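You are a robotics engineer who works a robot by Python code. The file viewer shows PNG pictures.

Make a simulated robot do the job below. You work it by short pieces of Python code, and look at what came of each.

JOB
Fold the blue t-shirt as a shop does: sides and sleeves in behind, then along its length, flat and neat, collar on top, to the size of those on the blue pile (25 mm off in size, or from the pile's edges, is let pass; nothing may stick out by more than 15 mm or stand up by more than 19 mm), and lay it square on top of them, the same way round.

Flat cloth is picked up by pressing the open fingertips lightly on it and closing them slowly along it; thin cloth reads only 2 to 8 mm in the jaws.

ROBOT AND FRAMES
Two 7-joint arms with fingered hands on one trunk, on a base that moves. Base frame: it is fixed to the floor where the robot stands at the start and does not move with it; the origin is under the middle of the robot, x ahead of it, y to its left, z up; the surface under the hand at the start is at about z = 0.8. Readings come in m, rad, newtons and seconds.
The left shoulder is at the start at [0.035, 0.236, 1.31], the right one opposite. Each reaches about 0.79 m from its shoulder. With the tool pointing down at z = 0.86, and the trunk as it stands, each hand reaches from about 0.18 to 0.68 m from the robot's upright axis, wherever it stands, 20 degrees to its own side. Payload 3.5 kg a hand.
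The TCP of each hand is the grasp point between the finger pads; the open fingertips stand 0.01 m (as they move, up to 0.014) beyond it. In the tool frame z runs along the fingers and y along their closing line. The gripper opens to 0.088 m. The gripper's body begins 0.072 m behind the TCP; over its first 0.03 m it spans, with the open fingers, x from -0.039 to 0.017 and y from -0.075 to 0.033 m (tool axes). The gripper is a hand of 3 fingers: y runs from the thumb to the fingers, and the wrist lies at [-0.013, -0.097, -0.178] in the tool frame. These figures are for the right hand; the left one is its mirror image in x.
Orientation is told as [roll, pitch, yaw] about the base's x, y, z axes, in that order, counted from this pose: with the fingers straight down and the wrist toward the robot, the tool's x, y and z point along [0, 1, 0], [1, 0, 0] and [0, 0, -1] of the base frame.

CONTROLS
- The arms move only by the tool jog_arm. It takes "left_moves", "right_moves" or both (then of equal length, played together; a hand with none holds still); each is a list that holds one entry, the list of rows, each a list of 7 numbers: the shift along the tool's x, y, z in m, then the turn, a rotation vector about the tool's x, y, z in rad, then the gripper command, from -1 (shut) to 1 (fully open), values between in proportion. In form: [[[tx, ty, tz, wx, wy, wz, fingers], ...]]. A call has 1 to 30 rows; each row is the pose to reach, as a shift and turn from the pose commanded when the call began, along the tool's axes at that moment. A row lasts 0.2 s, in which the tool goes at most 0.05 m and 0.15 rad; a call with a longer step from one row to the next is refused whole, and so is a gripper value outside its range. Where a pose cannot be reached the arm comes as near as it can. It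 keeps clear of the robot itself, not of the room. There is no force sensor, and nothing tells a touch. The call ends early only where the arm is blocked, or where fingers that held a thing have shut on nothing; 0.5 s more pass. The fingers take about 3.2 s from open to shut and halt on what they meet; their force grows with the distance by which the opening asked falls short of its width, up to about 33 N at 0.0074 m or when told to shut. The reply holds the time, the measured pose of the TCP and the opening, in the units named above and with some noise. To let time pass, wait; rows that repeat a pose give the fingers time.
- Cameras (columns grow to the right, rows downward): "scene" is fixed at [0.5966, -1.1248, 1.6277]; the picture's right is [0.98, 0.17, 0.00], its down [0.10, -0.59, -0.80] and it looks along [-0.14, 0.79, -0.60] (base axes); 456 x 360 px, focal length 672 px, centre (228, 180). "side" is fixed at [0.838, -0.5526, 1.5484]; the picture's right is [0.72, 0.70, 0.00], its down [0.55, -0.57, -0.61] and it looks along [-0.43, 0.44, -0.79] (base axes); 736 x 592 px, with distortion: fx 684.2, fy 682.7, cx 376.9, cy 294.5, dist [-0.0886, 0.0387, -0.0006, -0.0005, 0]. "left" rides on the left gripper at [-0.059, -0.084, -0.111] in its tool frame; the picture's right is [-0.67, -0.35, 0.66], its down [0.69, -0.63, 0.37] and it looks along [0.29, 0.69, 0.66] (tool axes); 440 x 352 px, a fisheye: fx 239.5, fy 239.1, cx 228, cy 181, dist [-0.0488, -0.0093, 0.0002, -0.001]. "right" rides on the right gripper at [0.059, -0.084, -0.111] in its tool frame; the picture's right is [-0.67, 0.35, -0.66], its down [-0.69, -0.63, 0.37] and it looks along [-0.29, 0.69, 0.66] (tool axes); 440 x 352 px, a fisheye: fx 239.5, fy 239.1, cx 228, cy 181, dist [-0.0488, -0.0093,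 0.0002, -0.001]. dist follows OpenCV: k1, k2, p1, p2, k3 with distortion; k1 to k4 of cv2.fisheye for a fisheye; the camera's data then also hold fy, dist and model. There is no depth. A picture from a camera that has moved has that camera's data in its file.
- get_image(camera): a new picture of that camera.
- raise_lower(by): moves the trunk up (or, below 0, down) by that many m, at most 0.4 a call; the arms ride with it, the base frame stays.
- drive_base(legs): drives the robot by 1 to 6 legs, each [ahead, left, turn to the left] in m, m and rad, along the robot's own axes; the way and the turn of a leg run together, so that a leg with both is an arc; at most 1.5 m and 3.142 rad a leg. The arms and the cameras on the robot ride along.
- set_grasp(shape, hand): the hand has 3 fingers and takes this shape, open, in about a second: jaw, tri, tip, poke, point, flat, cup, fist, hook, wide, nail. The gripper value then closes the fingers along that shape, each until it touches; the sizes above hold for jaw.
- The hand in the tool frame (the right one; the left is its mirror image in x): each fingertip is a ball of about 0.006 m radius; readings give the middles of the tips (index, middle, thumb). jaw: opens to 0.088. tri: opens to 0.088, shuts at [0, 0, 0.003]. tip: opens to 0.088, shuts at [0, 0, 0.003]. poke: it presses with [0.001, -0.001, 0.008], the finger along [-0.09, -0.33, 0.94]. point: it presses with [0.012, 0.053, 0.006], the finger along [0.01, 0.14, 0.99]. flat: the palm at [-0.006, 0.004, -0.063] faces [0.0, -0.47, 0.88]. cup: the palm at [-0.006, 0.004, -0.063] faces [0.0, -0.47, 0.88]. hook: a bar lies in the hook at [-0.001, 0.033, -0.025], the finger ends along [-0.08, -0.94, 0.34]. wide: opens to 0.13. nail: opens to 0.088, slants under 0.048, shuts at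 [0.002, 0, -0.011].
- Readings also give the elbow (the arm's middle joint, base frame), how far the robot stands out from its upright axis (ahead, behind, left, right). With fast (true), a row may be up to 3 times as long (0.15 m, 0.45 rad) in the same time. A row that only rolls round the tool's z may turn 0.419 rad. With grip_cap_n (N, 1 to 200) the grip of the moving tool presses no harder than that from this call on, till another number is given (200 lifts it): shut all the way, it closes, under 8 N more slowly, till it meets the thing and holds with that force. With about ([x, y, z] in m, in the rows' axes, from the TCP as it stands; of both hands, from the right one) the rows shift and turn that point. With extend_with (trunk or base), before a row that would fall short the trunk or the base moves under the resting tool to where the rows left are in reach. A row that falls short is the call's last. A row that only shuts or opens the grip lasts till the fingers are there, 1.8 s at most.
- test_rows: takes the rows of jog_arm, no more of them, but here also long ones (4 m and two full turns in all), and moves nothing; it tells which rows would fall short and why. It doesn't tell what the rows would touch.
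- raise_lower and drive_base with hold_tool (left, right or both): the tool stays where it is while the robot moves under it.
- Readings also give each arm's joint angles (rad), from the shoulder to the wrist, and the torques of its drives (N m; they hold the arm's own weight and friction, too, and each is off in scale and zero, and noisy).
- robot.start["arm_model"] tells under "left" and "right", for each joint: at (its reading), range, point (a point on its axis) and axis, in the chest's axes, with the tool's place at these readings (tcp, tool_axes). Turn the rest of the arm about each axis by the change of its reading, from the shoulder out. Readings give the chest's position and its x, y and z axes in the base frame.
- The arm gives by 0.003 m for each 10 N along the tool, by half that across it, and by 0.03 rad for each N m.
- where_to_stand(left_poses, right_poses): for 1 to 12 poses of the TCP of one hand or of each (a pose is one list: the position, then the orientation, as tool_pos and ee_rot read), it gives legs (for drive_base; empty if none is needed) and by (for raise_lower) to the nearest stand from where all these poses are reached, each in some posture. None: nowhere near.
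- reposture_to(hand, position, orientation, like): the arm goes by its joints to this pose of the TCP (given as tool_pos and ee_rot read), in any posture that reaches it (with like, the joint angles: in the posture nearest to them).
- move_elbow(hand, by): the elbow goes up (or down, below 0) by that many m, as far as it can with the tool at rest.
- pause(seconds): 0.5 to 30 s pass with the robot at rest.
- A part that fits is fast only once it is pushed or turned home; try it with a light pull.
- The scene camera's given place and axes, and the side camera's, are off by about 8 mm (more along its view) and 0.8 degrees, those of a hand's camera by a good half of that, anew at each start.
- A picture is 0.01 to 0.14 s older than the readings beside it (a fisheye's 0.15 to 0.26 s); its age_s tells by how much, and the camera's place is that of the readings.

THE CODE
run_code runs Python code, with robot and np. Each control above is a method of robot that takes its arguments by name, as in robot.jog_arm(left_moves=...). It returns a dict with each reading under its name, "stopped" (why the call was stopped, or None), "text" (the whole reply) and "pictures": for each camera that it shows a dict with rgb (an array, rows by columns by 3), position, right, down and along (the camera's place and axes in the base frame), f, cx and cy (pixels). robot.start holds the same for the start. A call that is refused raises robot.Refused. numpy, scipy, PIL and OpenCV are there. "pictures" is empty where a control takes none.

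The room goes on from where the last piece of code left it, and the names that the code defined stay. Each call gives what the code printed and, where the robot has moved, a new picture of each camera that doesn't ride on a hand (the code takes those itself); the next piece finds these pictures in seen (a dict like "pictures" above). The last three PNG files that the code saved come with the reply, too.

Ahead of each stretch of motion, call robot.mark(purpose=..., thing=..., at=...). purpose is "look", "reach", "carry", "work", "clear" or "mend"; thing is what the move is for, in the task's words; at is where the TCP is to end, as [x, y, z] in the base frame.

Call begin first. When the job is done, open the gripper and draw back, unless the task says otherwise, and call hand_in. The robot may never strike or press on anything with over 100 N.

Request:
begin()

```text
The code runs in /workdir/runs/start0.
time: 0.0
left_tool_pos: [0.499, -0.0622, 1.1248]
left_ee_rot: [-0.002, 0.002, -0.002]
left_gripper_width: 0.0876
left_shape: jaw
left_fingertips: [[-0.0045, 0.0496, 0.0019], [0.0086, 0.0498, 0.0028], [-0.0004, -0.0505, 0.001]]
left_joint angles: [1.265, 0.237, -0.916, 1.539, 1.307, -2.135, 1.967]
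left_joint torques: [15.87, 2.42, 4.35, 1.15, -0.43, 0.17, -0.14]
left_elbow: [0.324, 0.218, 1.222]
right_tool_pos: [0.3284, -0.4774, 0.9941]
right_ee_rot: [0.002, 0.002, 0.0]
right_gripper_width: 0.0876
right_shape: jaw
right_fingertips: [[0.0051, 0.0484, 0.002], [-0.0086, 0.0494, 0.003], [-0.0002, -0.0506, 0.001]]
right_joint angles: [-0.703, 1.838, 0.031, 2.026, 0.86, -0.354, 1.117]
right_joint torques: [3.62, 6.88, 4.66, -0.28, -0.07, 0.05, 0.07]
right_elbow: [0.021, -0.534, 1.366]
trunk travel left (down, up): [-0.371, 0.083]
robot x, y, heading: [0.0024, 0.0022, -0.002]
stands out: [0.56, 0.23, 0.3, 0.6]
chest position: [-0.0218, -0.0025, 1.2968]
chest axes: [[0.9998, 0.0, -0.0215], [0.0, 1.0, 0.0019], [0.0215, -0.0019, 0.9998]]
at 0 s; pictures: scene, side
```

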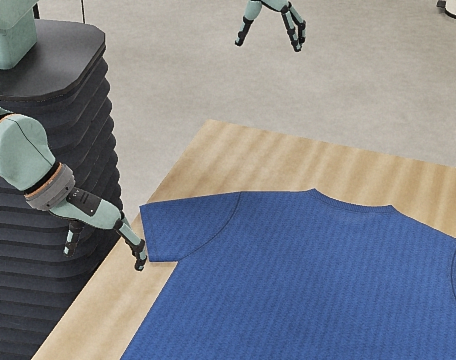

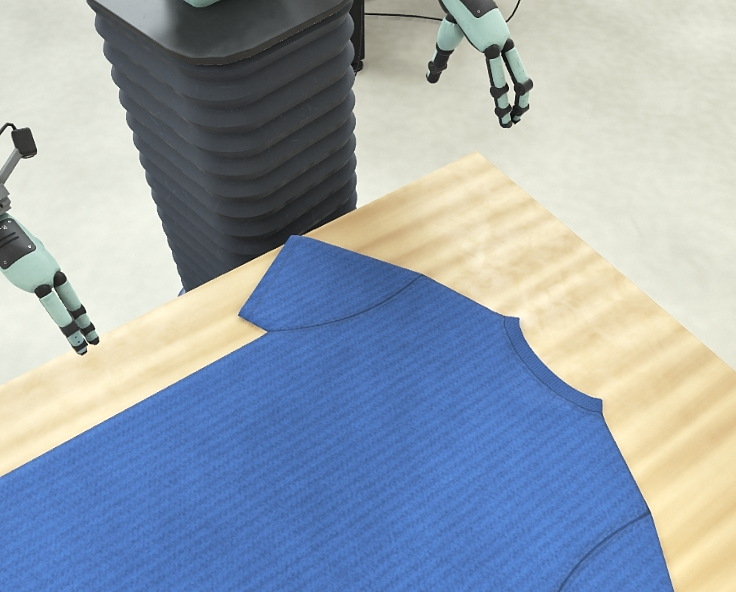

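```python
from PIL import Image
import cv2, json
print(robot.start.keys())
print(robot.start['arm_model'])
P={}
for c in ['left','right','scene','side']:
    r=robot.get_image(camera=c)
    p=r['pictures'][c]; P[c]=p
    print(c,{k:v for k,v in p.items() if k!='rgb'})
for c in ['left','right']:
    Image.fromarray(P[c]['rgb']).resize((880,704),Image.LANCZOS).save(c+'.png')
```

```text
dict_keys(['stopped', 'text', 'time', 'left_tool_pos', 'left_ee_rot', 'left_gripper_width', 'left_shape', 'left_fingertips', 'left_joint angles', 'left_joint torques', 'left_elbow', 'right_tool_pos', 'right_ee_rot', 'right_gripper_width', 'right_shape', 'right_fingertips', 'right_joint angles', 'right_joint torques', 'right_elbow', 'trunk travel left (down, up)', 'robot x, y, heading', 'stands out', 'chest position', 'chest axes', 'pictures', 'arm_model'])
{'left': {'at': [1.26624, 0.23702, -0.91612, 1.53921, 1.30725, -2.13524, 1.96751], 'range': [[-1.15192, 2.96706], [-0.40143, 2.56563], [-2.56563, 2.56563], [0.03491, 2.51327], [-2.86234, 2.86234], [-2.86234, 2.86234], [-3.00197, 3.00197]], 'point': [[0.0378, 0.1755, 0.0008], [0.0568, 0.2388, 0.0141], [0.1429, 0.2413, -0.0133], [0.3475, 0.2202, -0.0675], [0.39, 0.1368, -0.0466], [0.4219, -0.0441, 0.0171], [0.4559, -0.0444, -0.0261]], 'axis': [[0.0004, -0.9559, -0.2937], [0.2984, -0.2802, 0.9124], [-0.9526, -0.0276, 0.3031], [-0.2731, -0.362, -0.8913], [-0.1644, 0.9304, -0.3275], [-0.9363, 0.336, -0.1027], [-0.6186, 0.005, 0.7857]], 'slides': [False, False, False, False, False, False, False], 'tcp': [0.5225, -0.0578, -0.1586], 'tool_axes': [[0.002, 1.0, -0.0048], [0.9998, -0.0019, 0.0212], [0.0212, -0.0048, -0.9998]]}, 'right': {'at': [-0.70407, 1.83801, 0.03124, 2.02615, 0.86027, -0.35343, 1.11753], 'range': [[-1.15192, 2.96706], [-0.40143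, 2.56563], [-2.56563, 2.56563], [0.03491, 2.51327], [-2.86234, 2.86234], [-2.86234, 2.86234], [-3.00197, 3.00197]], 'point': [[0.0378, -0.1705, 0.0015], [0.0249, -0.2365, 0.0061], [0.023, -0.3234, 0.0308], [0.041, -0.5315, 0.0713], [0.1156, -0.5354, 0.0111], [0.2541, -0.4857, -0.1159], [0.2882, -0.4858, -0.1591]], 'axis': [[-0.0005, -0.9548, 0.2974], [-0.7632, 0.1925, 0.6168], [-0.0217, -0.9617, 0.2733], [0.6216, 0.2011, 0.7571], [0.7128, 0.2556, -0.6531], [0.9208, -0.3793, 0.0907], [0.6195, -0.0025, -0.785]], 'slides': [False, False, False, False, False, False, False], 'tcp': [0.355, -0.4736, -0.2915], 'tool_axes': [[0.0004, 1.0, -0.0029], [0.9998, -0.0003, 0.0223], [0.0223, -0.0029, -0.9997]]}}
left {'position': array([ 0.4144, -0.1205,  1.2363]), 'right': array([-0.3506, -0.6695, -0.6548]), 'down': array([-0.6282,  0.6867, -0.3657]), 'along': array([ 0.6945,  0.2831, -0.6615]), 'f': 239.5, 'cx': 228.0, 'cy': 181.0, 'fy': 239.1, 'dist': array([-0.0488, -0.0093,  0.0002, -0.001 ]), 'model': 'fisheye', 'age_s': 0.217}
right {'position': array([ 0.2445, -0.4187,  1.1051]), 'right': array([ 0.3477, -0.6707,  0.6551]), 'down': array([-0.6299, -0.6847, -0.3666]), 'along': array([ 0.6945, -0.2853, -0.6606]), 'f': 239.5, 'cx': 228.0, 'cy': 181.0, 'fy': 239.1, 'dist': array([-0.0488, -0.0093,  0.0002, -0.001 ]), 'model': 'fisheye', 'age_s': 0.215}
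scene {'position': array([ 0.5966, -1.1248,  1.6277]), 'right': array([0.9848, 0.1737, 0.    ]), 'down': array([ 0.1037, -0.588 , -0.8022]), 'along': array([-0.1393,  0.79  , -0.5971]), 'f': 671.8, 'cx': 228.0, 'cy': 180.0, 'age_s': 0.095}
side {'position': array([ 0.838 , -0.5526,  1.5484]), 'right': array([0.7165, 0.6976, 0.    ]), 'down': array([ 0.5514, -0.5663, -0.6125]), 'along': array([-0.4273,  0.4389, -0.7905]), 'f': 684.2, 'cx': 376.9, 'cy': 294.5, 'fy': 682.7, 'dist': array([-0.0886,  0.0387, -0.0006, -0.0005,  0.    ]), 'model': 'radial', 'age_s': 0.057}
at 0 s; pictures: left.png, right.png
```

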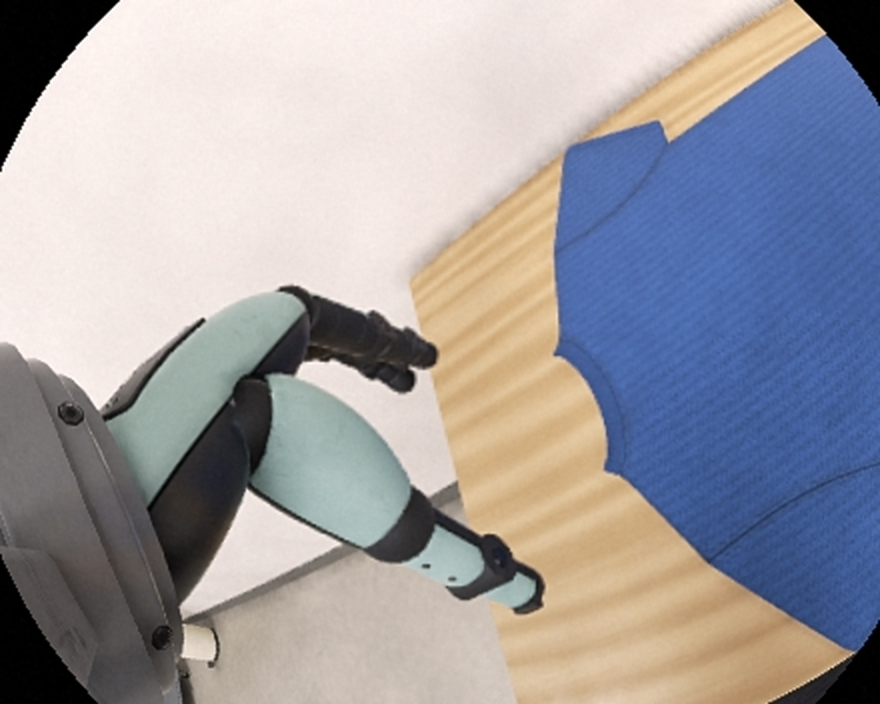

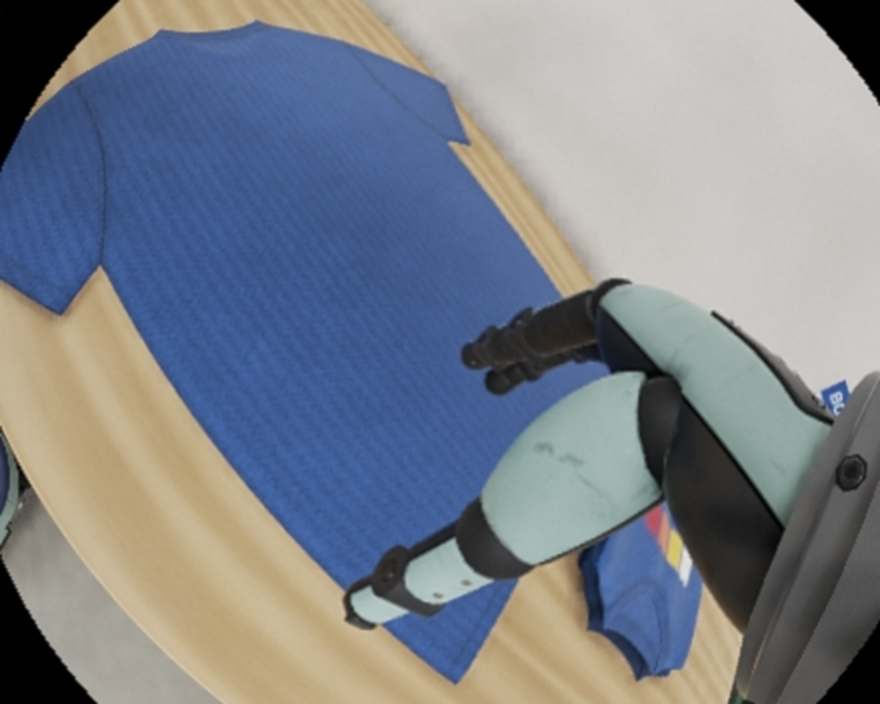

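```python
def proj(p,X):
    X=np.asarray(X,float); sh=X.shape[:-1]; X=X.reshape(-1,3)-p['position']
    x=X@p['right']; y=X@p['down']; z=X@p['along']
    m=p.get('model'); fy=p.get('fy',p['f'])
    if m=='fisheye':
        r=np.hypot(x,y); th=np.arctan2(r,z); k=p['dist']
        td=th*(1+k[0]*th**2+k[1]*th**4+k[2]*th**6+k[3]*th**8)
        s=td/np.maximum(r,1e-9); u=x*s; v=y*s
        bad=th>1.35
    else:
        bad=z<0.01
        z=np.maximum(z,0.01); u=x/z; v=y/z
        if m=='radial':
            k1,k2,p1,p2,k3=p['dist']; r2=u*u+v*v; a=1+k1*r2+k2*r2*r2+k3*r2**3
            u,v=u*a+2*p1*u*v+p2*(r2+2*u*u), v*a+p1*(r2+2*v*v)+2*p2*u*v
    U=np.stack([p['cx']+p['f']*u,p['cy']+fy*v],-1); U[bad]=-1e4
    return U.reshape(sh+(2,))
def ray(p,uv):
    uv=np.asarray(uv,float).reshape(-1,1,2); fy=p.get('fy',p['f'])
    K=np.array([[p['f'],0,p['cx']],[0,fy,p['cy']],[0,0,1]])
    m=p.get('model')
    if m=='fisheye':
        a=(uv[:,0,0]-p['cx'])/p['f']; b=(uv[:,0,1]-p['cy'])/fy; td=np.hypot(a,b); th=td.copy(); k=p['dist']
        for _ in range(30): th=td/(1+k[0]*th**2+k[1]*th**4+k[2]*th**6+k[3]*th**8)
        s=np.sin(th)/np.maximum(td,1e-9); d=np.stack([a*s,b*s,np.cos(th)],-1)
    else:
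        n=cv2.undistortPoints(uv,K,np.array(p['dist']) if m=='radial' else None)[:,0]
        d=np.c_[n,np.ones(len(n))]
    D=d@np.array([p['right'],p['down'],p['along']])
    return D/np.linalg.norm(D,axis=1,keepdims=True)
def onz(p,uv,z=0.8):
    D=ray(p,uv); t=(z-p['position'][2])/D[:,2]
    return p['position']+D*t[:,None]
def tri(obs):
    A=np.zeros((3,3)); b=np.zeros(3)
    for p,uv in obs:
        d=ray(p,uv)[0]; M=np.eye(3)-np.outer(d,d); A+=M; b+=M@p['position']
    X=np.linalg.solve(A,b)
    return X,[np.round(proj(p,X)-uv,1) for p,uv in obs]
def ortho(p,xr=(0.1,1.2),yr=(-1.4,0.3),z=0.8,res=0.002,grid=0.1):
    # picture up = +x, picture left = +y
    xs=np.arange(xr[1],xr[0],-res); ys=np.arange(yr[1],yr[0],-res)
    X,Y=np.meshgrid(xs,ys,indexing='ij'); U=proj(p,np.stack([X,Y,np.full_like(X,z)],-1)).astype(np.float32)
    im=cv2.remap(np.ascontiguousarray(p['rgb']),U[...,0],U[...,1],cv2.INTER_CUBIC)
    if grid:
        ov=im.copy()
        for x in np.arange(np.ceil(xr[0]/grid)*grid,xr[1],grid):
            r=int(round((xr[1]-x)/res)); cv2.line(ov,(0,r),(im.shape[1],r),(255,255,255),1)
        for y in np.arange(np.ceil(yr[0]/grid)*grid,yr[1],grid):
            c=int(round((yr[1]-y)/res)); cv2.line(ov,(c,0),(c,im.shape[0]),(255,255,255),1)
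        im=cv2.addWeighted(ov,0.3,im,0.7,0)
        for x in np.arange(np.ceil(xr[0]/grid)*grid,xr[1],grid):
            r=int(round((xr[1]-x)/res)); cv2.putText(im,'%.2f'%x,(2,r-2),0,0.4,(255,0,0),1)
        for y in np.arange(np.ceil(yr[0]/grid)*grid,yr[1],grid):
            c=int(round((yr[1]-y)/res)); cv2.putText(im,'%.2f'%y,(c+2,12),0,0.4,(255,0,0),1)
    return im
def save(im,n): Image.fromarray(im).save(n+'.png')
save(np.vstack([ortho(P['left']),ortho(P['right'])]),'o1')
save(np.vstack([ortho(P['scene']),ortho(P['side'])]),'o2')
```

```text
at 0 s; pictures: o1.png, o2.png
```

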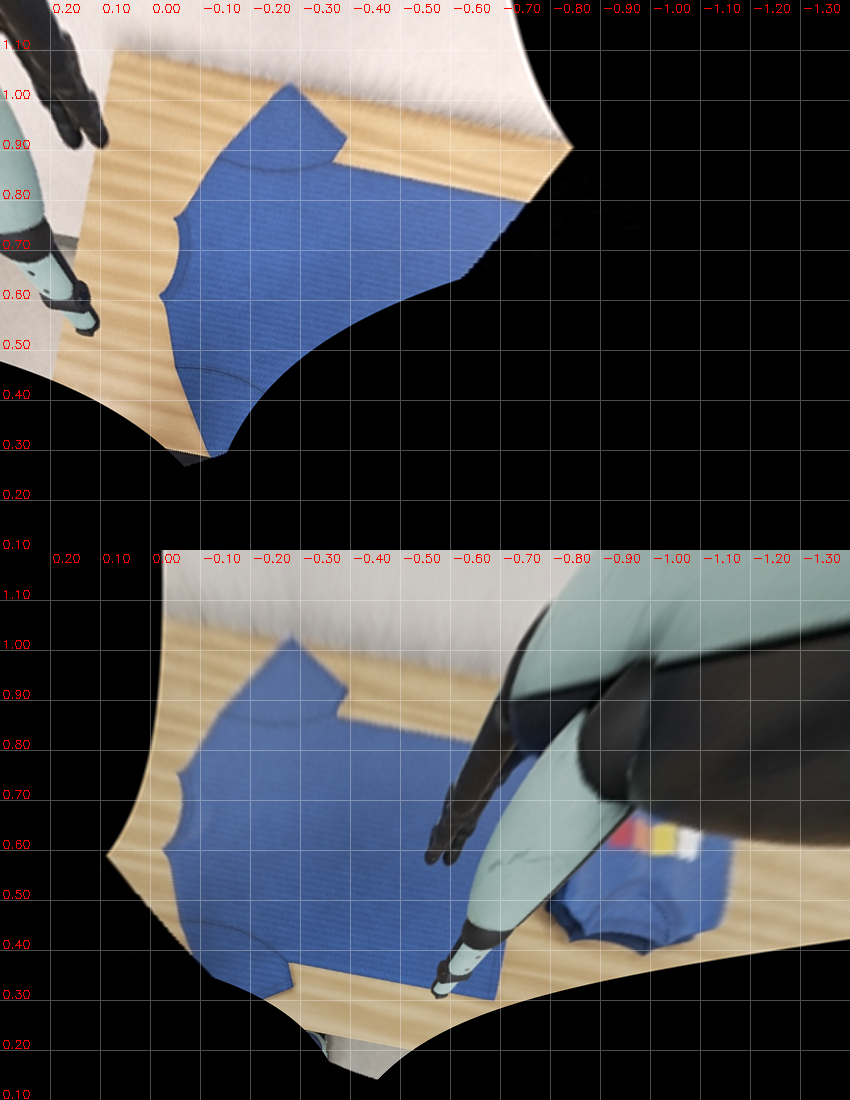

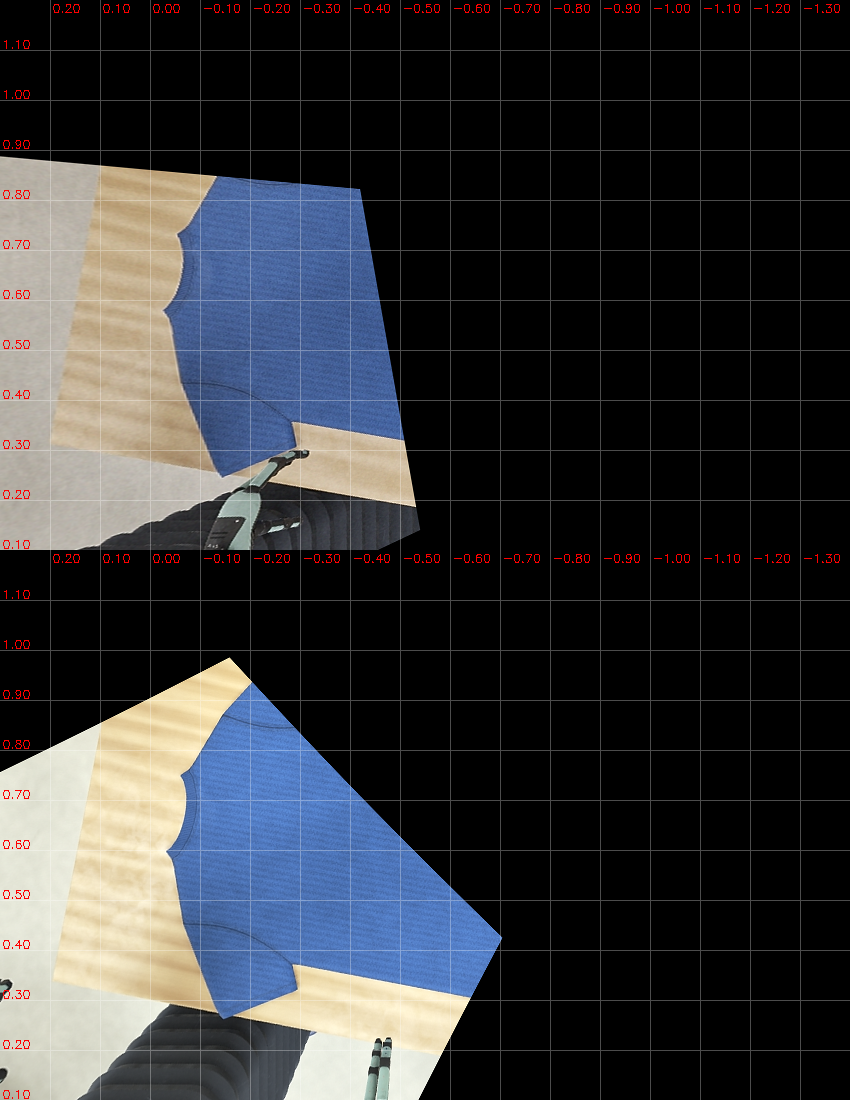

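```python
import time
def shot(c,n=4):
    ims=[]
    for i in range(n):
        p=robot.get_image(camera=c)['pictures'][c]; ims.append(p['rgb'].astype(float))
    p=dict(p); p['rgb']=np.clip(np.mean(ims,0),0,255).astype(np.uint8); return p
P0={c:shot(c,5) for c in ['left','right','scene','side']}
def crop(p,box,s=4,tick=20):
    x0,y0,x1,y1=box
    im=cv2.resize(p['rgb'][y0:y1,x0:x1],None,fx=s,fy=s,interpolation=cv2.INTER_CUBIC)
    for x in range((x0//tick+1)*tick,x1,tick):
        c=int((x-x0+0.5)*s); cv2.line(im,(c,0),(c,6),(255,0,0),1); cv2.putText(im,str(x),(c-10,18),0,0.35,(255,0,0),1)
    for y in range((y0//tick+1)*tick,y1,tick):
        r=int((y-y0+0.5)*s); cv2.line(im,(0,r),(6,r),(255,0,0),1); cv2.putText(im,str(y),(8,r+4),0,0.35,(255,0,0),1)
    return im
save(crop(P0['right'],(200,160,440,352),4),'a')
for x in [0.7,0.8,0.9,1.0]:
    r=robot.where_to_stand(left_poses=[[x,0.25,0.81,0,0,0]],right_poses=[[x,-0.25,0.81,0,0,0]])
    print(x,r['text'])
r=robot.test_rows(left_moves=[[[0.25,0.4,0.31,0,0,0,1]]]); print(r['text'])
```

```text
0.7 legs: [[0.075, 0.0, 0.0]]
by: -0.3
0.8 legs: [[0.075, 0.0, 0.0]]
by: -0.3
0.9 legs: [[0.675, 0.375, 0.0]]
by: -0.1
1.0 legs: [[0.675, 0.375, 0.0]]
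by: -0.2
left hand would fall short: row 1 (row 1: the arm is stretched; short by 0.311 m and 0.0 rad; no clear posture reaches the last pose from here; it does with the base 0.2 m ahead and 0.0 to the left and the trunk moved by -0.3; with extend_with the robot looks for a place from which the rows are in reach)
left fingertips at the last pose, as now bent (base frame): [[0.947, 0.183, 0.813], [0.948, 0.197, 0.812], [0.848, 0.188, 0.815]]
at 0 s; pictures: scene, side, a.png
```

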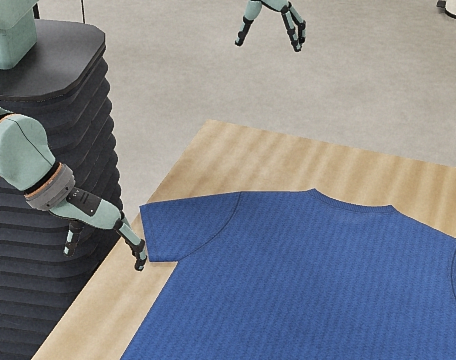

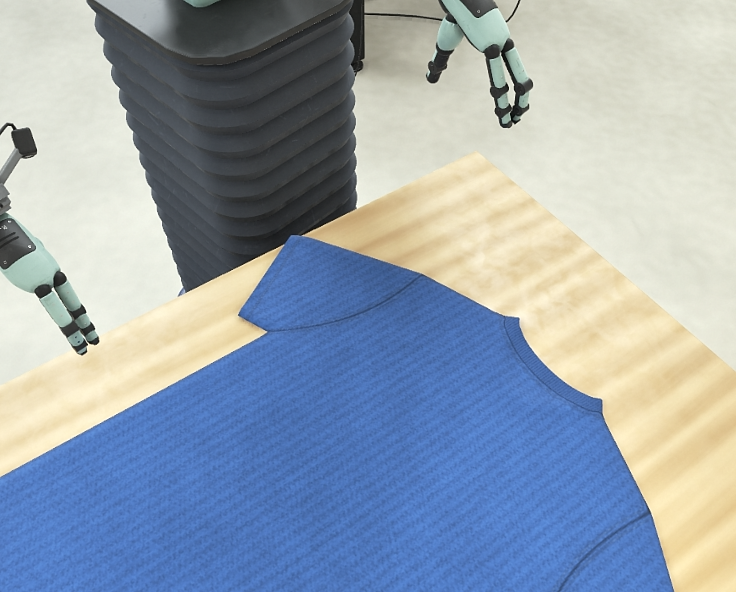

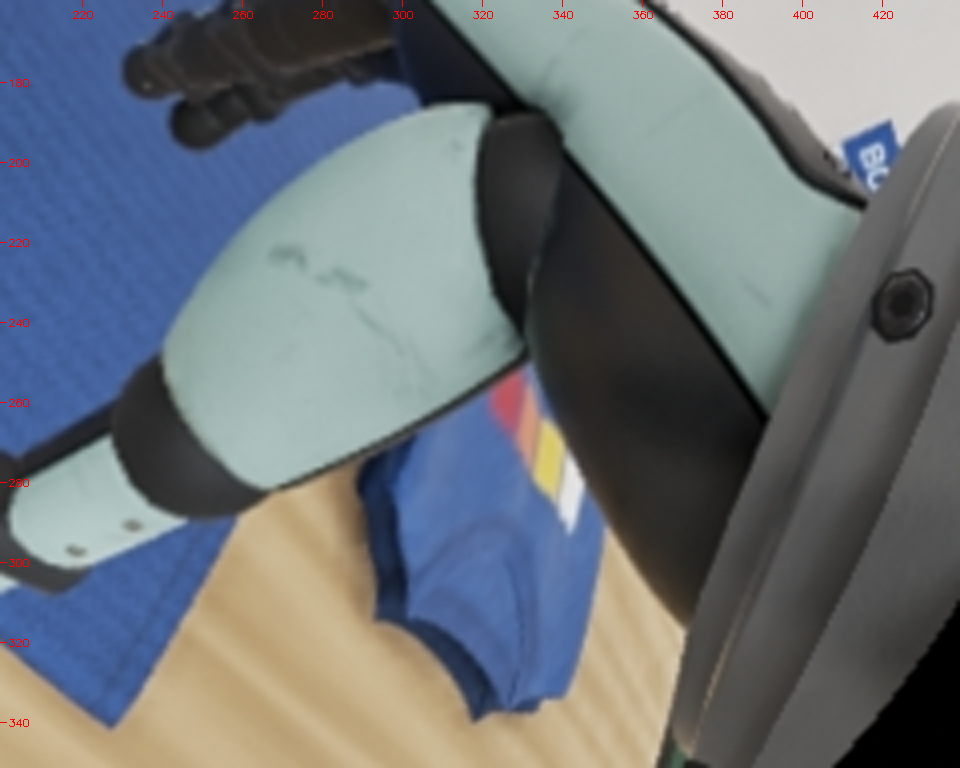

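```python
def bluemask(rgb):
    f=rgb.astype(float); return (f[...,2]-f[...,0])/(f[...,2]+f[...,0]+1)
def tiles(items,h=12,s=10,cols=6):
    T=[]
    for p,(x,y) in items:
        x=int(round(x));y=int(round(y))
        im=cv2.copyMakeBorder(p['rgb'],h+1,h+1,h+1,h+1,cv2.BORDER_CONSTANT)
        t=cv2.resize(im[y+1:y+2*h+2,x+1:x+2*h+2],None,fx=s,fy=s,interpolation=cv2.INTER_CUBIC)
        c=int((h+0.5)*s)
        for k in range(-h,h+1):
            L=8 if k%5==0 else 3
            cv2.line(t,(c+k*s,0),(c+k*s,L),(255,0,0),1); cv2.line(t,(0,c+k*s),(L,c+k*s),(255,0,0),1)
        cv2.drawMarker(t,(c,c),(255,0,0),cv2.MARKER_CROSS,9,1)
        cv2.putText(t,'%d,%d'%(x,y),(12,t.shape[0]-6),0,0.45,(255,0,0),1); T.append(t)
    while len(T)%cols: T.append(np.zeros_like(T[0]))
    return np.vstack([np.hstack(T[i:i+cols]) for i in range(0,len(T),cols)])
F={'colN':{'scene':(314,189),'side':(519,318),'left':(304,235),'right':(80,15)},
'colF':{'scene':(391,205),'side':(602,400),'left':(277,176),'right':(129,10)},
'slvN':{'scene':(140,206),'side':(293,235),'left':(426,326)},
'cufN':{'scene':(149,262),'side':(238,315),'right':(31,157)},
'pitN':{'scene':(178,261),'side':(267,331),'right':(50,133)},
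'shN':{'scene':(241,191),'side':(421,274),'left':(354,280),'right':(37,40)},
'slvF':{'left':(283,75),'right':(222,42)},
'cufF':{'left':(330,60),'right':(234,71)},
'pitF':{'left':(334,71),'right':(224,71)},
'hemN':{'right':(228,341)},
'tabN':{'scene':(209,119),'side':(479,152)}}
items=[(P0[c],uv) for k in F for c,uv in F[k].items()]
save(tiles(items,h=10,s=9,cols=7),'a')
for k in F:
    if len(F[k])>1:
        X,e=tri([(P0[c],uv) for c,uv in F[k].items()]); print(k,X.round(4),e)
```

```text
colN [ 0.5949 -0.0287  0.8024] [array([ 7.3, -0.4]), array([-0.9, -4.2]), array([5.3, 1.2]), array([-1.2, -0.1])]
colF [ 0.7469 -0.0589  0.806 ] [array([ 7.6, -0.4]), array([-1.1, -5.5]), array([5.6, 1. ]), array([-0.8, -0.9])]
slvN [ 0.2584 -0.1261  0.7805] [array([8.1, 2.7]), array([6.7, 0.1]), array([7.4, 4.9])]
cufN [ 0.3202 -0.2947  0.8054] [array([ 6.5, -1. ]), array([-2.4, -3.2]), array([-1.4,  6.2])]
pitN [ 0.3678 -0.2836  0.8042] [array([ 5.2, -0.6]), array([-2.4, -3.3]), array([-1.1,  4.3])]
shN [ 0.4534 -0.0633  0.8037] [array([ 8.6, -0.1]), array([ 2.4, -2.8]), array([8.2, 1.2]), array([-2.6,  0.3])]
slvF [ 1.0451 -0.2768  0.7907] [array([-0.1, -0.5]), array([-0.5,  0.1])]
cufF [ 0.9166 -0.3924  0.8031] [array([0. , 0.1]), array([0.1, 0. ])]
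pitF [ 0.8904 -0.3721  0.7891] [array([-0.1, -0.7]), array([-0.7,  0.1])]
tabN [0.3142 0.2389 0.7668] [array([2. , 3.1]), array([-0.9, -5. ])]
at 0 s; pictures: a.png
```

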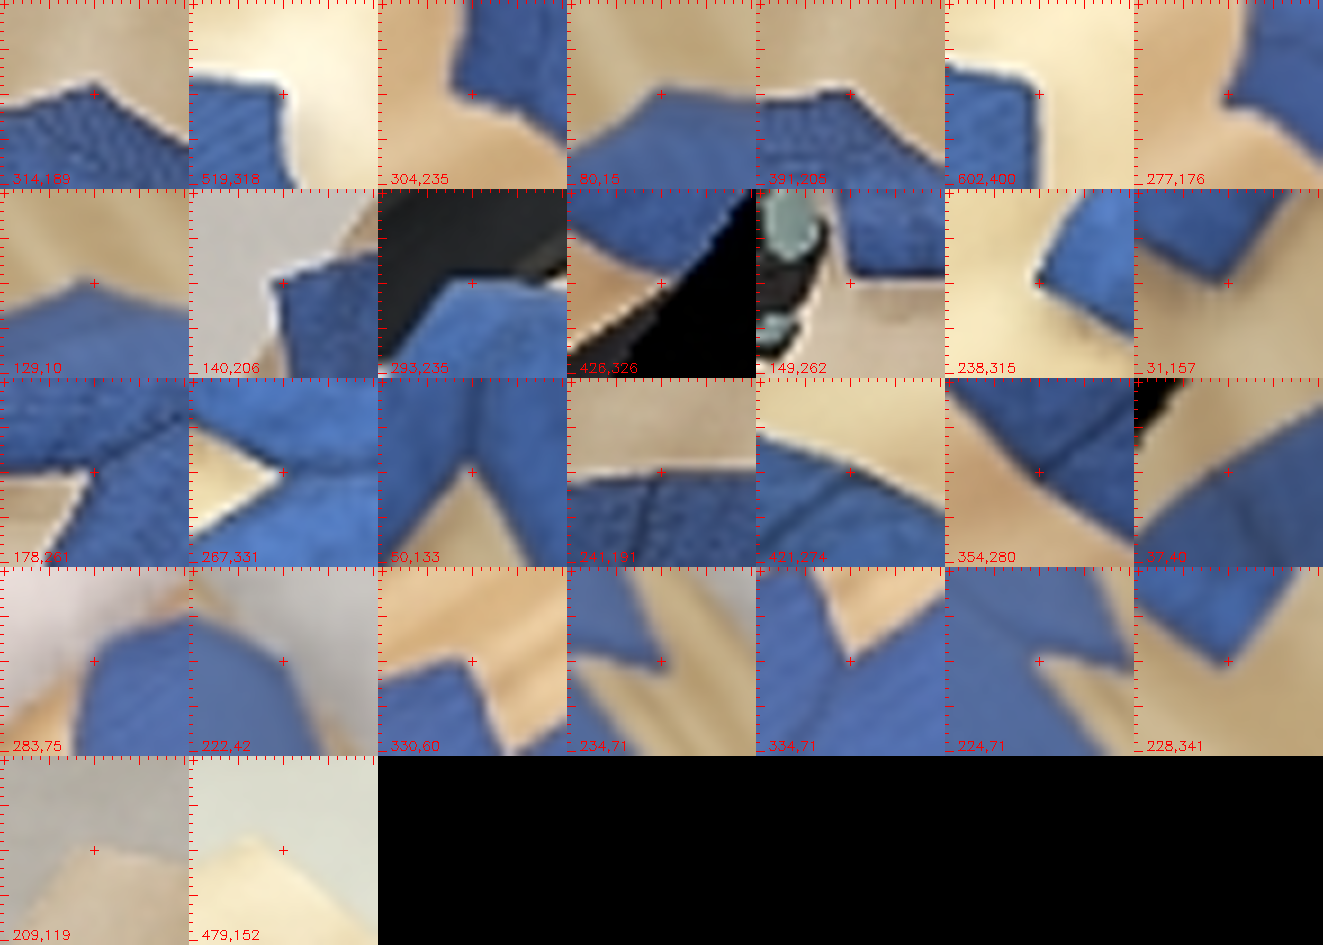

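```python
from scipy.spatial.transform import Rotation as Rot
R0=np.array([[0,1,0],[1,0,0],[0,0,-1]],float).T
def Rof(rpy): return Rot.from_euler('xyz',rpy).as_matrix()@R0
def rpyof(R): return Rot.from_matrix(R@R0.T).as_euler('xyz')
def tips(r,h): return np.array(r[h+'_tool_pos'])+np.array(r[h+'_fingertips'])@Rof(r[h+'_ee_rot']).T
S0=robot.start
items=[]
for c,hs in [('scene',['left','right']),('side',['left','right']),('left',['left']),('right',['right'])]:
    for h in hs:
        U=proj(P0[c],tips(S0,h)); print(c,h,U.round(1).tolist())
        for u in U:
            if u[0]>0: items.append((P0[c],u))
save(tiles(items,h=20,s=5,cols=6),'a')
```

```text
scene left [[308.2, 49.6], [308.9, 46.8], [250.4, 43.5]]
scene right [[153.2, 255.1], [151.3, 262.5], [83.1, 248.6]]
side left [[509.3, 119.6], [517.3, 114.6], [436.2, 75.3]]
side right [[101.3, 335.5], [90.4, 344.8], [47.2, 283.7]]
left left [[216.7, 173.3], [206.5, 185.2], [271.0, 292.9]]
right right [[238.3, 174.2], [249.3, 186.0], [186.0, 294.8]]
at 0 s; pictures: a.png
```

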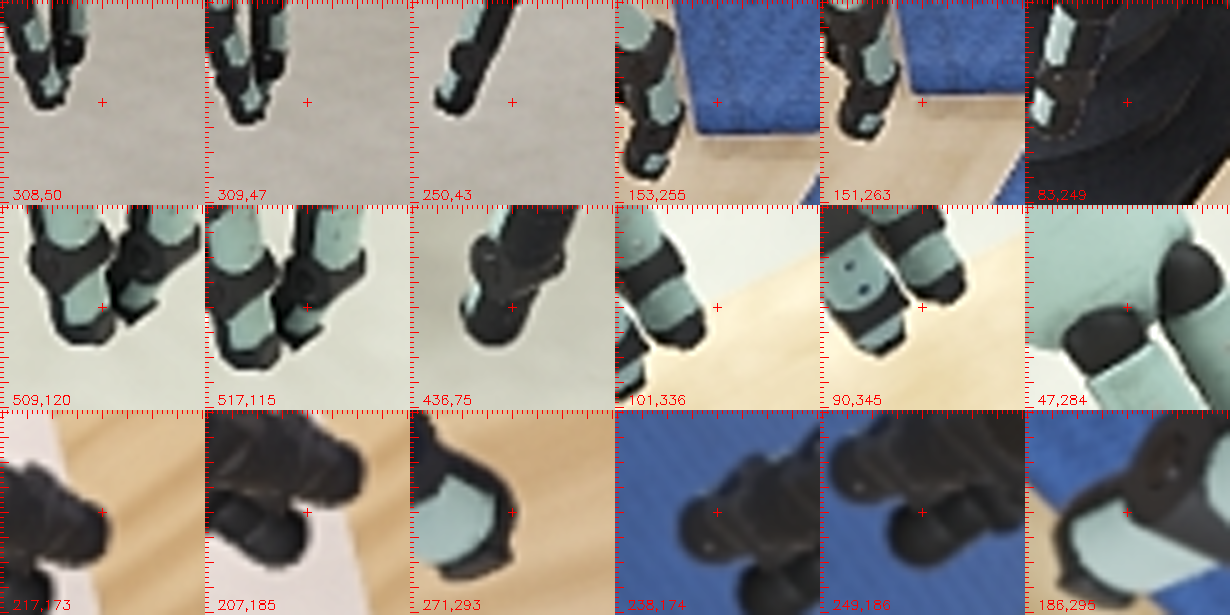

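```python
from scipy.optimize import least_squares
CAL={c:np.zeros(6) for c in ['left','right','scene','side']}
def corr(p,c,d=None):
    d=CAL[c] if d is None else d
    M=np.array([p['right'],p['down'],p['along']]).T
    U,_,V=np.linalg.svd(M); M=U@V
    q=dict(p); q['position']=p['position']+M@d[:3]; M2=M@Rot.from_rotvec(d[3:]).as_matrix()
    q['right'],q['down'],q['along']=M2.T; return q
F={'colN':{'scene':(314,188),'side':(519,317.5),'left':(302,235),'right':(80,14)},
'colF':{'scene':(391,204.5),'side':(602,399),'left':(276.5,177),'right':(128.5,9.5)},
'slvN':{'scene':(139,206),'side':(290.5,234.5)},
'cufN':{'scene':(149,261.3),'side':(237.5,315),'right':(30.5,157.5)},
'pitN':{'scene':(178,261),'side':(267.5,331.5),'right':(50,132)},
'shN':{'scene':(240.5,191),'side':(421,273.5),'left':(354,280.5),'right':(36.5,40)},
'slvF':{'left':(283,74),'right':(222.3,42)},
'cufF':{'left':(329,59.5),'right':(235,72.3)},
'pitF':{'left':(334,71),'right':(223,70.5)},
'hemN':{'right':(227.5,342)},
'tabN':{'scene':(207.5,118.5),'side':(475.5,150.3)}}
TL=tips(S0,'left');TR=tips(S0,'right')
KN=[('scene',P0['scene'],TL[0],(297,47.5),1),('scene',P0['scene'],TL[2],(238.5,42),1),('scene',P0['scene'],TR[1],(140,265),1),('scene',P0['scene'],TR[2],(68,251),1.5),
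('side',P0['side'],TL[0],(505,121.5),1.5),('side',P0['side'],TL[1],(514,117),1.5),('side',P0['side'],TL[2],(432,77),1.5),('side',P0['side'],TR[0],(93,339),1.5),('side',P0['side'],TR[1],(81,349),1.5),
('left',P0['left'],TL[0],(211.5,177),1.2),('left',P0['left'],TL[1],(201.5,189.5),1.2),('left',P0['left'],TL[2],(263,298),3),
('right',P0['right'],TR[0],(237,177),1.2),('right',P0['right'],TR[1],(248,190),1.2),('right',P0['right'],TR[2],(182,302),3)]
cams=['left','right','scene','side']; names=list(F)
def res(x):
    D={c:x[6*i:6*i+6] for i,c in enumerate(cams)}; z=x[24]; r=[]
    for c in cams:
        s=(0.003,0.005) if c in('left','right') else (0.006,0.009)
        r+=list(D[c][:3]/s[0])+list(D[c][3:]/s[1])
    for i,k in enumerate(names):
        X=np.r_[x[25+2*i:27+2*i],z-(0.002 if k=='tabN' else 0)]
        for c,uv in F[k].items(): r+=list((proj(corr(P0[c],c,D[c]),X)-uv)/0.6)
    for c,p,X,uv,s in KN: r+=list((proj(corr(p,c,D[c]),X)-uv)/s)
    return np.array(r)
x0=np.r_[np.zeros(24),0.8,np.concatenate([onz(P0[list(F[k])[0]],list(F[k].values())[0])[0,:2] for k in names])]
s=least_squares(res,x0); x=s.x; C=np.linalg.inv(s.jac.T@s.jac)
print('cost',2*s.cost,len(s.fun),'z',x[24],np.sqrt(C[24,24]))
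for i,c in enumerate(cams): CAL[c]=x[6*i:6*i+6]; print(c,CAL[c].round(4))
PT={k:x[25+2*i:27+2*i] for i,k in enumerate(names)}
print(s.fun.round(1))
ax=(PT['colF']-PT['colN'])+(PT['slvF']-PT['slvN'])+(PT['pitF']-PT['pitN'])+(PT['cufF']-PT['cufN']); th=np.arctan2(ax[1],ax[0]); print('theta',th,np.degrees(th))
eu=np.array([np.cos(th),np.sin(th)]); ev=np.array([-np.sin(th),np.cos(th)])
for k in names: print(k,PT[k].round(4),'uv',round(PT[k]@eu,4),round(PT[k]@ev,4))
```

```text
cost 45.09664201608996 112 z 0.8028578968729503 0.0016478438060554587
left [ 0.0029 -0.0041 -0.0033 -0.0063  0.0082 -0.0026]
right [ 0.0016 -0.0023  0.0011  0.0014 -0.0024 -0.0021]
scene [-0.0021 -0.0009  0.012   0.      0.0193  0.0048]
side [-0.002  -0.0044  0.0048 -0.0022  0.0109 -0.0009]
[ 1.  -1.4 -1.1 -1.3  1.6 -0.5  0.5 -0.8  0.4  0.3 -0.5 -0.4 -0.4 -0.1
  2.   0.   2.1  0.5 -0.3 -0.7  0.8 -0.2  1.2 -0.1  0.  -0.3 -0.3 -0.4
 -0.2 -0.2  0.7  0.1  0.2 -0.1 -0.   0.4  0.3  0.7 -0.1 -0.3 -0.4 -0.3
  0.2  0.4  0.3  0.2  0.   0.  -0.3  0.2 -0.2 -0.9 -0.4 -0.2  0.7 -0.2
  0.3  0.2  1.2  0.8  1.5  0.4 -1.6 -0.2 -0.  -0.3 -0.3 -0.  -0.6  0.7
  0.1  1.   0.3 -0.2  0.1 -0.5 -0.  -0.   0.7  0.3 -0.3 -0.5 -0.6  1.2
 -0.3  0.6 -1.  -0.1  1.   0.1 -0.1  0.1 -0.8 -0.2 -0.4 -0.3 -0.  -0.2
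  0.6 -0.6 -0.3  0.1 -0.2 -0.7 -0.3 -0.8 -0.1  0.5  0.  -0.5  0.4 -0.9]
theta -0.18555681368577193 -10.631622284090085
colN [ 0.6027 -0.0251] uv 0.597 0.0865
colF [ 0.7542 -0.0539] uv 0.7512 0.0861
slvN [ 0.2705 -0.1393] uv 0.2915 -0.087
cufN [ 0.3289 -0.2868] uv 0.3762 -0.2212
pitN [ 0.378  -0.2763] uv 0.4225 -0.2018
shN [ 0.4587 -0.0603] uv 0.4619 0.0254
slvF [ 1.0216 -0.2798] uv 1.0557 -0.0865
cufF [ 0.9159 -0.3964] uv 0.9734 -0.2206
pitF [ 0.8681 -0.369 ] uv 0.9212 -0.2025
hemN [ 0.3019 -0.685 ] uv 0.4231 -0.6175
tabN [0.3441 0.2035] uv 0.3007 0.2635
at 0 s; pictures: none, as the robot has not moved
```

```python
ZT=0.801
def W(u,v,z=ZT): return np.array([*(u*eu+v*ev),z])
def UV(X): X=np.asarray(X); return np.stack([X[...,:2]@eu,X[...,:2]@ev,X[...,2]],-1)
def orthoT(p,ur=(0.2,1.15),vr=(-1.3,0.3),z=0.803,res=0.002,grid=0.1):
    us=np.arange(ur[1],ur[0],-res); vs=np.arange(vr[1],vr[0],-res)
    A,B=np.meshgrid(us,vs,indexing='ij')
    X=np.stack([A*eu[0]+B*ev[0],A*eu[1]+B*ev[1],np.full_like(A,z)],-1)
    U=proj(p,X).astype(np.float32)
    im=cv2.remap(np.ascontiguousarray(p['rgb']),U[...,0],U[...,1],cv2.INTER_CUBIC)
    if grid:
        ov=im.copy(); gu=np.arange(np.ceil(ur[0]/grid-1e-6)*grid,ur[1],grid); gv=np.arange(np.ceil(vr[0]/grid-1e-6)*grid,vr[1],grid)
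        for x in gu: r=int(round((ur[1]-x)/res)); cv2.line(ov,(0,r),(im.shape[1],r),(255,255,255),1)
        for y in gv: c=int(round((vr[1]-y)/res)); cv2.line(ov,(c,0),(c,im.shape[0]),(255,255,255),1)
        im=cv2.addWeighted(ov,0.22,im,0.78,0)
        for x in gu: r=int(round((ur[1]-x)/res)); cv2.putText(im,'%.2f'%x,(2,r-2),0,0.4,(255,0,0),1)
        for y in gv: c=int(round((vr[1]-y)/res)); cv2.putText(im,'%.2f'%y,(c+2,12),0,0.4,(255,0,0),1)
    return im
def cam(c,n=3): return corr(shot(c,n),c)
Q0={c:corr(P0[c],c) for c in P0}
save(np.vstack([orthoT(Q0['right']),orthoT(Q0['side'])]),'a')
# trunk plate front edge
for z in [1.0,1.05,1.1,1.15]:
    print(z,'side',onz(Q0['side'],[(205,62),(345,5),(180,57)],z).round(3).tolist(),'scene',onz(Q0['scene'],[(75,88),(104,42),(55,97)],z).round(3).tolist())
print(UV(onz(Q0['right'],[(293,314),(318,340),(289,280)],0.803)).round(3))
for z in [0.83,0.85]: print(UV(onz(Q0['right'],[(301,314),(326,337),(341,333),(350,292),(296,280)],z)).round(3))
```

```text
1.0 side [[0.088, -0.114, 1.0], [0.118, 0.129, 1.0], [0.052, -0.13, 1.0]] scene [[0.137, -0.05, 1.0], [0.13, 0.153, 1.0], [0.112, -0.089, 1.0]]
1.05 side [[0.156, -0.153, 1.05], [0.184, 0.067, 1.05], [0.123, -0.169, 1.05]] scene [[0.174, -0.136, 1.05], [0.167, 0.051, 1.05], [0.151, -0.171, 1.05]]
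1.1 side [[0.224, -0.193, 1.1], [0.249, 0.005, 1.1], [0.195, -0.207, 1.1]] scene [[0.21, -0.221, 1.1], [0.205, -0.051, 1.1], [0.189, -0.254, 1.1]]
1.15 side [[0.292, -0.233, 1.15], [0.314, -0.057, 1.15], [0.266, -0.245, 1.15]] scene [[0.247, -0.307, 1.15], [0.242, -0.153, 1.15], [0.228, -0.337, 1.15]]
[[ 0.566 -0.743  0.803]
 [ 0.567 -0.891  0.803]
 [ 0.622 -0.684  0.803]]
[[ 0.56  -0.735  0.83 ]
 [ 0.57  -0.88   0.83 ]
 [ 0.622 -0.967  0.83 ]
 [ 0.771 -0.957  0.83 ]
 [ 0.611 -0.676  0.83 ]]
[[ 0.543 -0.708  0.85 ]
 [ 0.552 -0.843  0.85 ]
 [ 0.601 -0.923  0.85 ]
 [ 0.738 -0.914  0.85 ]
 [ 0.59  -0.654  0.85 ]]
at 0 s; pictures: a.png
```

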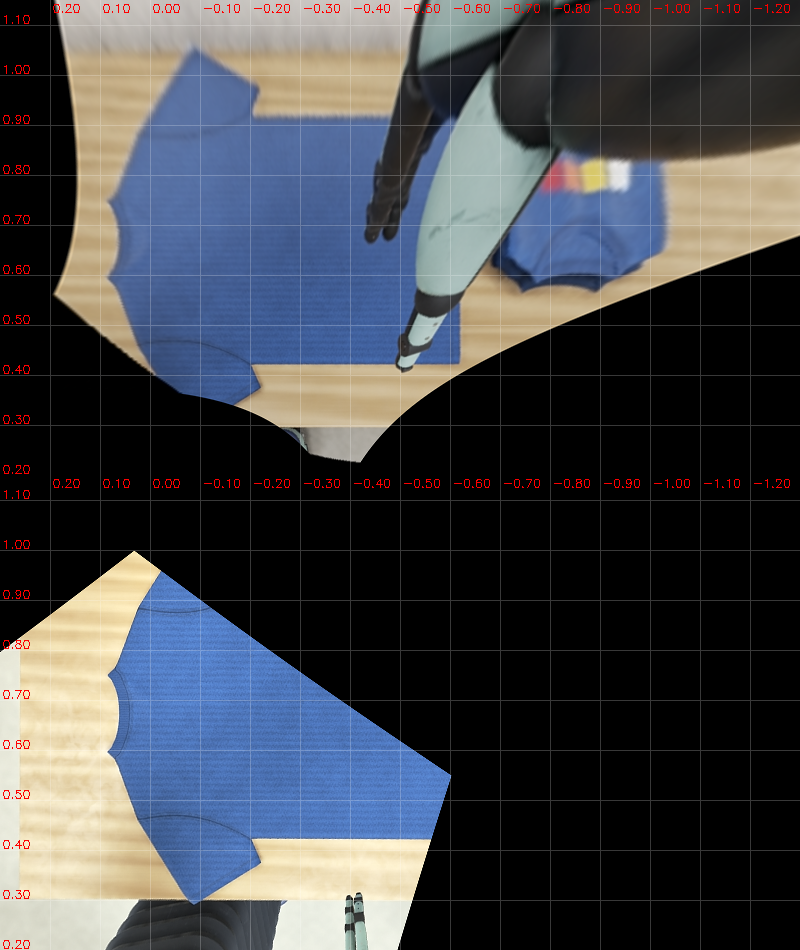

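```python
from scipy.spatial.transform import Slerp
H=['left','right']
def read(n=4):
    rs=[robot.get_image(camera='scene') for i in range(n)]
    o=dict(rs[-1])
    for k in o:
        if k.endswith(('tool_pos','ee_rot','gripper_width','fingertips','heading','chest position','joint angles','joint torques')):
            o[k]=np.mean([np.array(r[k],float) for r in rs],0)
    return o
def Rz(a): return Rot.from_euler('z',a).as_matrix()
def Rt(yaw=0,pitch=0,roll=0):
    # degrees, table frame; pitch>0: fingers point back toward the thumb side (wrist forward)
    return Rz(th+np.radians(yaw))@Rot.from_euler('y',np.radians(pitch)).as_matrix()@Rot.from_euler('x',np.radians(roll)).as_matrix()@R0
def G(w): return float(np.clip(2*w/0.088-1,-1,1))
def rows_from(p0,R0_,poses):
    return [[*(R0_.T@(np.array(p)-p0)),*Rot.from_matrix(R0_.T@R).as_rotvec(),g] for p,R,g in poses]
def seg(a,b,n,ease=True):
    out=[]; sl=Slerp([0,1],Rot.from_matrix([a[1],b[1]]))
    for i in range(1,n+1):
        t=i/n
        if ease: t=0.5*t+0.5*(3*t*t-2*t**3)
        out.append((np.array(a[0])*(1-t)+np.array(b[0])*t,sl(min(t,1)).as_matrix(),a[2]*(1-t)+b[2]*t))
    return out
def emu(paths,stand,dz,r=None,verbose=True):
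    # test table-frame poses as if the base stood at stand=(u,v,yaw deg) with the trunk dz from now
    r=r or read(1); bx,by,bh=r['robot x, y, heading']
    Ps=W(stand[0],stand[1],0); Rr=Rz(bh-(th+np.radians(stand[2]))); kw={}
    for h,ps in paths.items():
        q=[(Rr@(np.array(p)-Ps)+[bx,by,-dz],Rr@R,g) for p,R,g in ps]
        kw[h+'_moves']=[rows_from(np.array(r[h+'_tool_pos']),Rof(r[h+'_ee_rot']),q)]
    t=robot.test_rows(**kw)
    if verbose: print(stand,dz,'\n'.join(l for l in t['text'].split('\n') if 'fingertips' not in l))
    return t
r=read(); print(r['left_tool_pos'],r['right_tool_pos'])
def arc(uf,rad,v,ph,z0=0.815): return W(uf-rad*np.cos(np.radians(ph)),v,z0+rad*np.sin(np.radians(ph)))
L=[(W(0.315,-0.092,0.9),Rt(),0),(W(0.315,-0.092,0.812),Rt(),0),(W(0.095,-0.092,0.83),Rt(),0)]+[(arc(0.313,0.21,-0.092,ph),Rt(0,40*max(0,ph-60)/120),0) for ph in (30,60,90,120,150,175)]
Rr_=[(W(0.44,-0.6,0.9),Rt(),0),(W(0.44,-0.6,0.812),Rt(),0),(W(0.22,-0.6,0.83),Rt(),0)]+[(arc(0.313,0.09,-0.6,ph),Rt(0,40*max(0,ph-60)/120),0) for ph in (30,60,90,120,150,175)]
for st,dz in [((-0.05,-0.38,0),-0.2),((-0.05,-0.38,0),-0.1),((-0.08,-0.36,0),-0.2),((-0.02,-0.40,0),-0.2)]:
    t=emu({'left':L,'right':Rr_},st,dz,r)
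print(t.keys())
```

```text
Traceback (most recent call last):
  File "code8", line 35, in <module>
    r=read(); print(r['left_tool_pos'],r['right_tool_pos'])
                    ~^^^^^^^^^^^^^^^^^
KeyError: 'left_tool_pos'
at 0 s; pictures: none, as the robot has not moved
```

```python
print(robot.get_image(camera='scene').keys())
LAST=S0
def read(n=1): return LAST
r=read()
def arc(uf,rad,v,ph,z0=0.815): return W(uf-rad*np.cos(np.radians(ph)),v,z0+rad*np.sin(np.radians(ph)))
L=[(W(0.315,-0.092,0.9),Rt(),0),(W(0.315,-0.092,0.812),Rt(),0),(W(0.095,-0.092,0.83),Rt(),0)]+[(arc(0.313,0.21,-0.092,ph),Rt(0,40*max(0,ph-60)/120),0) for ph in (30,60,90,120,150,175)]
Rr_=[(W(0.44,-0.6,0.9),Rt(),0),(W(0.44,-0.6,0.812),Rt(),0),(W(0.22,-0.6,0.83),Rt(),0)]+[(arc(0.313,0.09,-0.6,ph),Rt(0,40*max(0,ph-60)/120),0) for ph in (30,60,90,120,150,175)]
for st,dz in [((-0.05,-0.38,0),-0.2),((-0.05,-0.38,0),-0.1),((-0.08,-0.36,0),-0.2),((-0.02,-0.40,0),-0.2)]:
    t=emu({'left':L,'right':Rr_},st,dz,r)
print(t.keys())
```

```text
dict_keys(['stopped', 'text', 'taken', 'pictures'])
(-0.05, -0.38, 0) -0.2 left hand would fall short: row 3, 4, 5, 6 (row 3: joint 4 at its end (1 is at the shoulder); short by 0.17 m and 0.0 rad; another posture of the arm reaches the last pose; with extend_with the robot looks for a place from which the rows are in reach)
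right hand would fall short: row 3, 4, 5, 6 (row 3: joint 4 at its end (1 is at the shoulder); short by 0.065 m and 0.0 rad; another posture of the arm reaches the last pose; with extend_with the robot looks for a place from which the rows are in reach)
(-0.05, -0.38, 0) -0.1 left hand would fall short: row 3, 4, 5, 6, 7, 9 (row 3: joint 4 at its end (1 is at the shoulder); short by 0.073 m and 0.0 rad; the last pose is in reach with the trunk moved by -0.15 m; with extend_with the robot looks for a place from which the rows are in reach)
(-0.08, -0.36, 0) -0.2 left hand would fall short: row 3, 4, 5, 6, 9 (row 3: joint 4 at its end (1 is at the shoulder); short by 0.148 m and 0.0 rad; the last pose is in reach with the trunk moved by -0.1 m; with extend_with the robot looks for a place from which the rows are in reach)
right hand would fall short: row 3, 4, 5 (row 3: joint 4 at its end (1 is at the shoulder); short by 0.036 m and 0.0 rad; another posture of the arm reaches the last pose; with extend_with the robot looks for a place from which the rows are in reach)
(-0.02, -0.4, 0) -0.2 left hand would fall short: row 3, 4, 5, 6 (row 3: joint 4 at its end (1 is at the shoulder); short by 0.188 m and 0.0 rad; another posture of the arm reaches the last pose; with extend_with the robot looks for a place from which the rows are in reach)
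right hand would fall short: row 3, 4, 5, 6, 7, 8, 9 (row 3: joint 4 at its end (1 is at the shoulder); short by 0.094 m and 0.0 rad; another posture of the arm reaches the last pose; with extend_with the robot looks for a place from which the rows are in reach)
dict_keys(['stopped', 'text', 'left hand would fall short', 'right hand would fall short', 'left fingertips at the last pose, as now bent (base frame)', 'right fingertips at the last pose, as now bent (base frame)', 'pictures'])
at 0 s; pictures: scene, side
```

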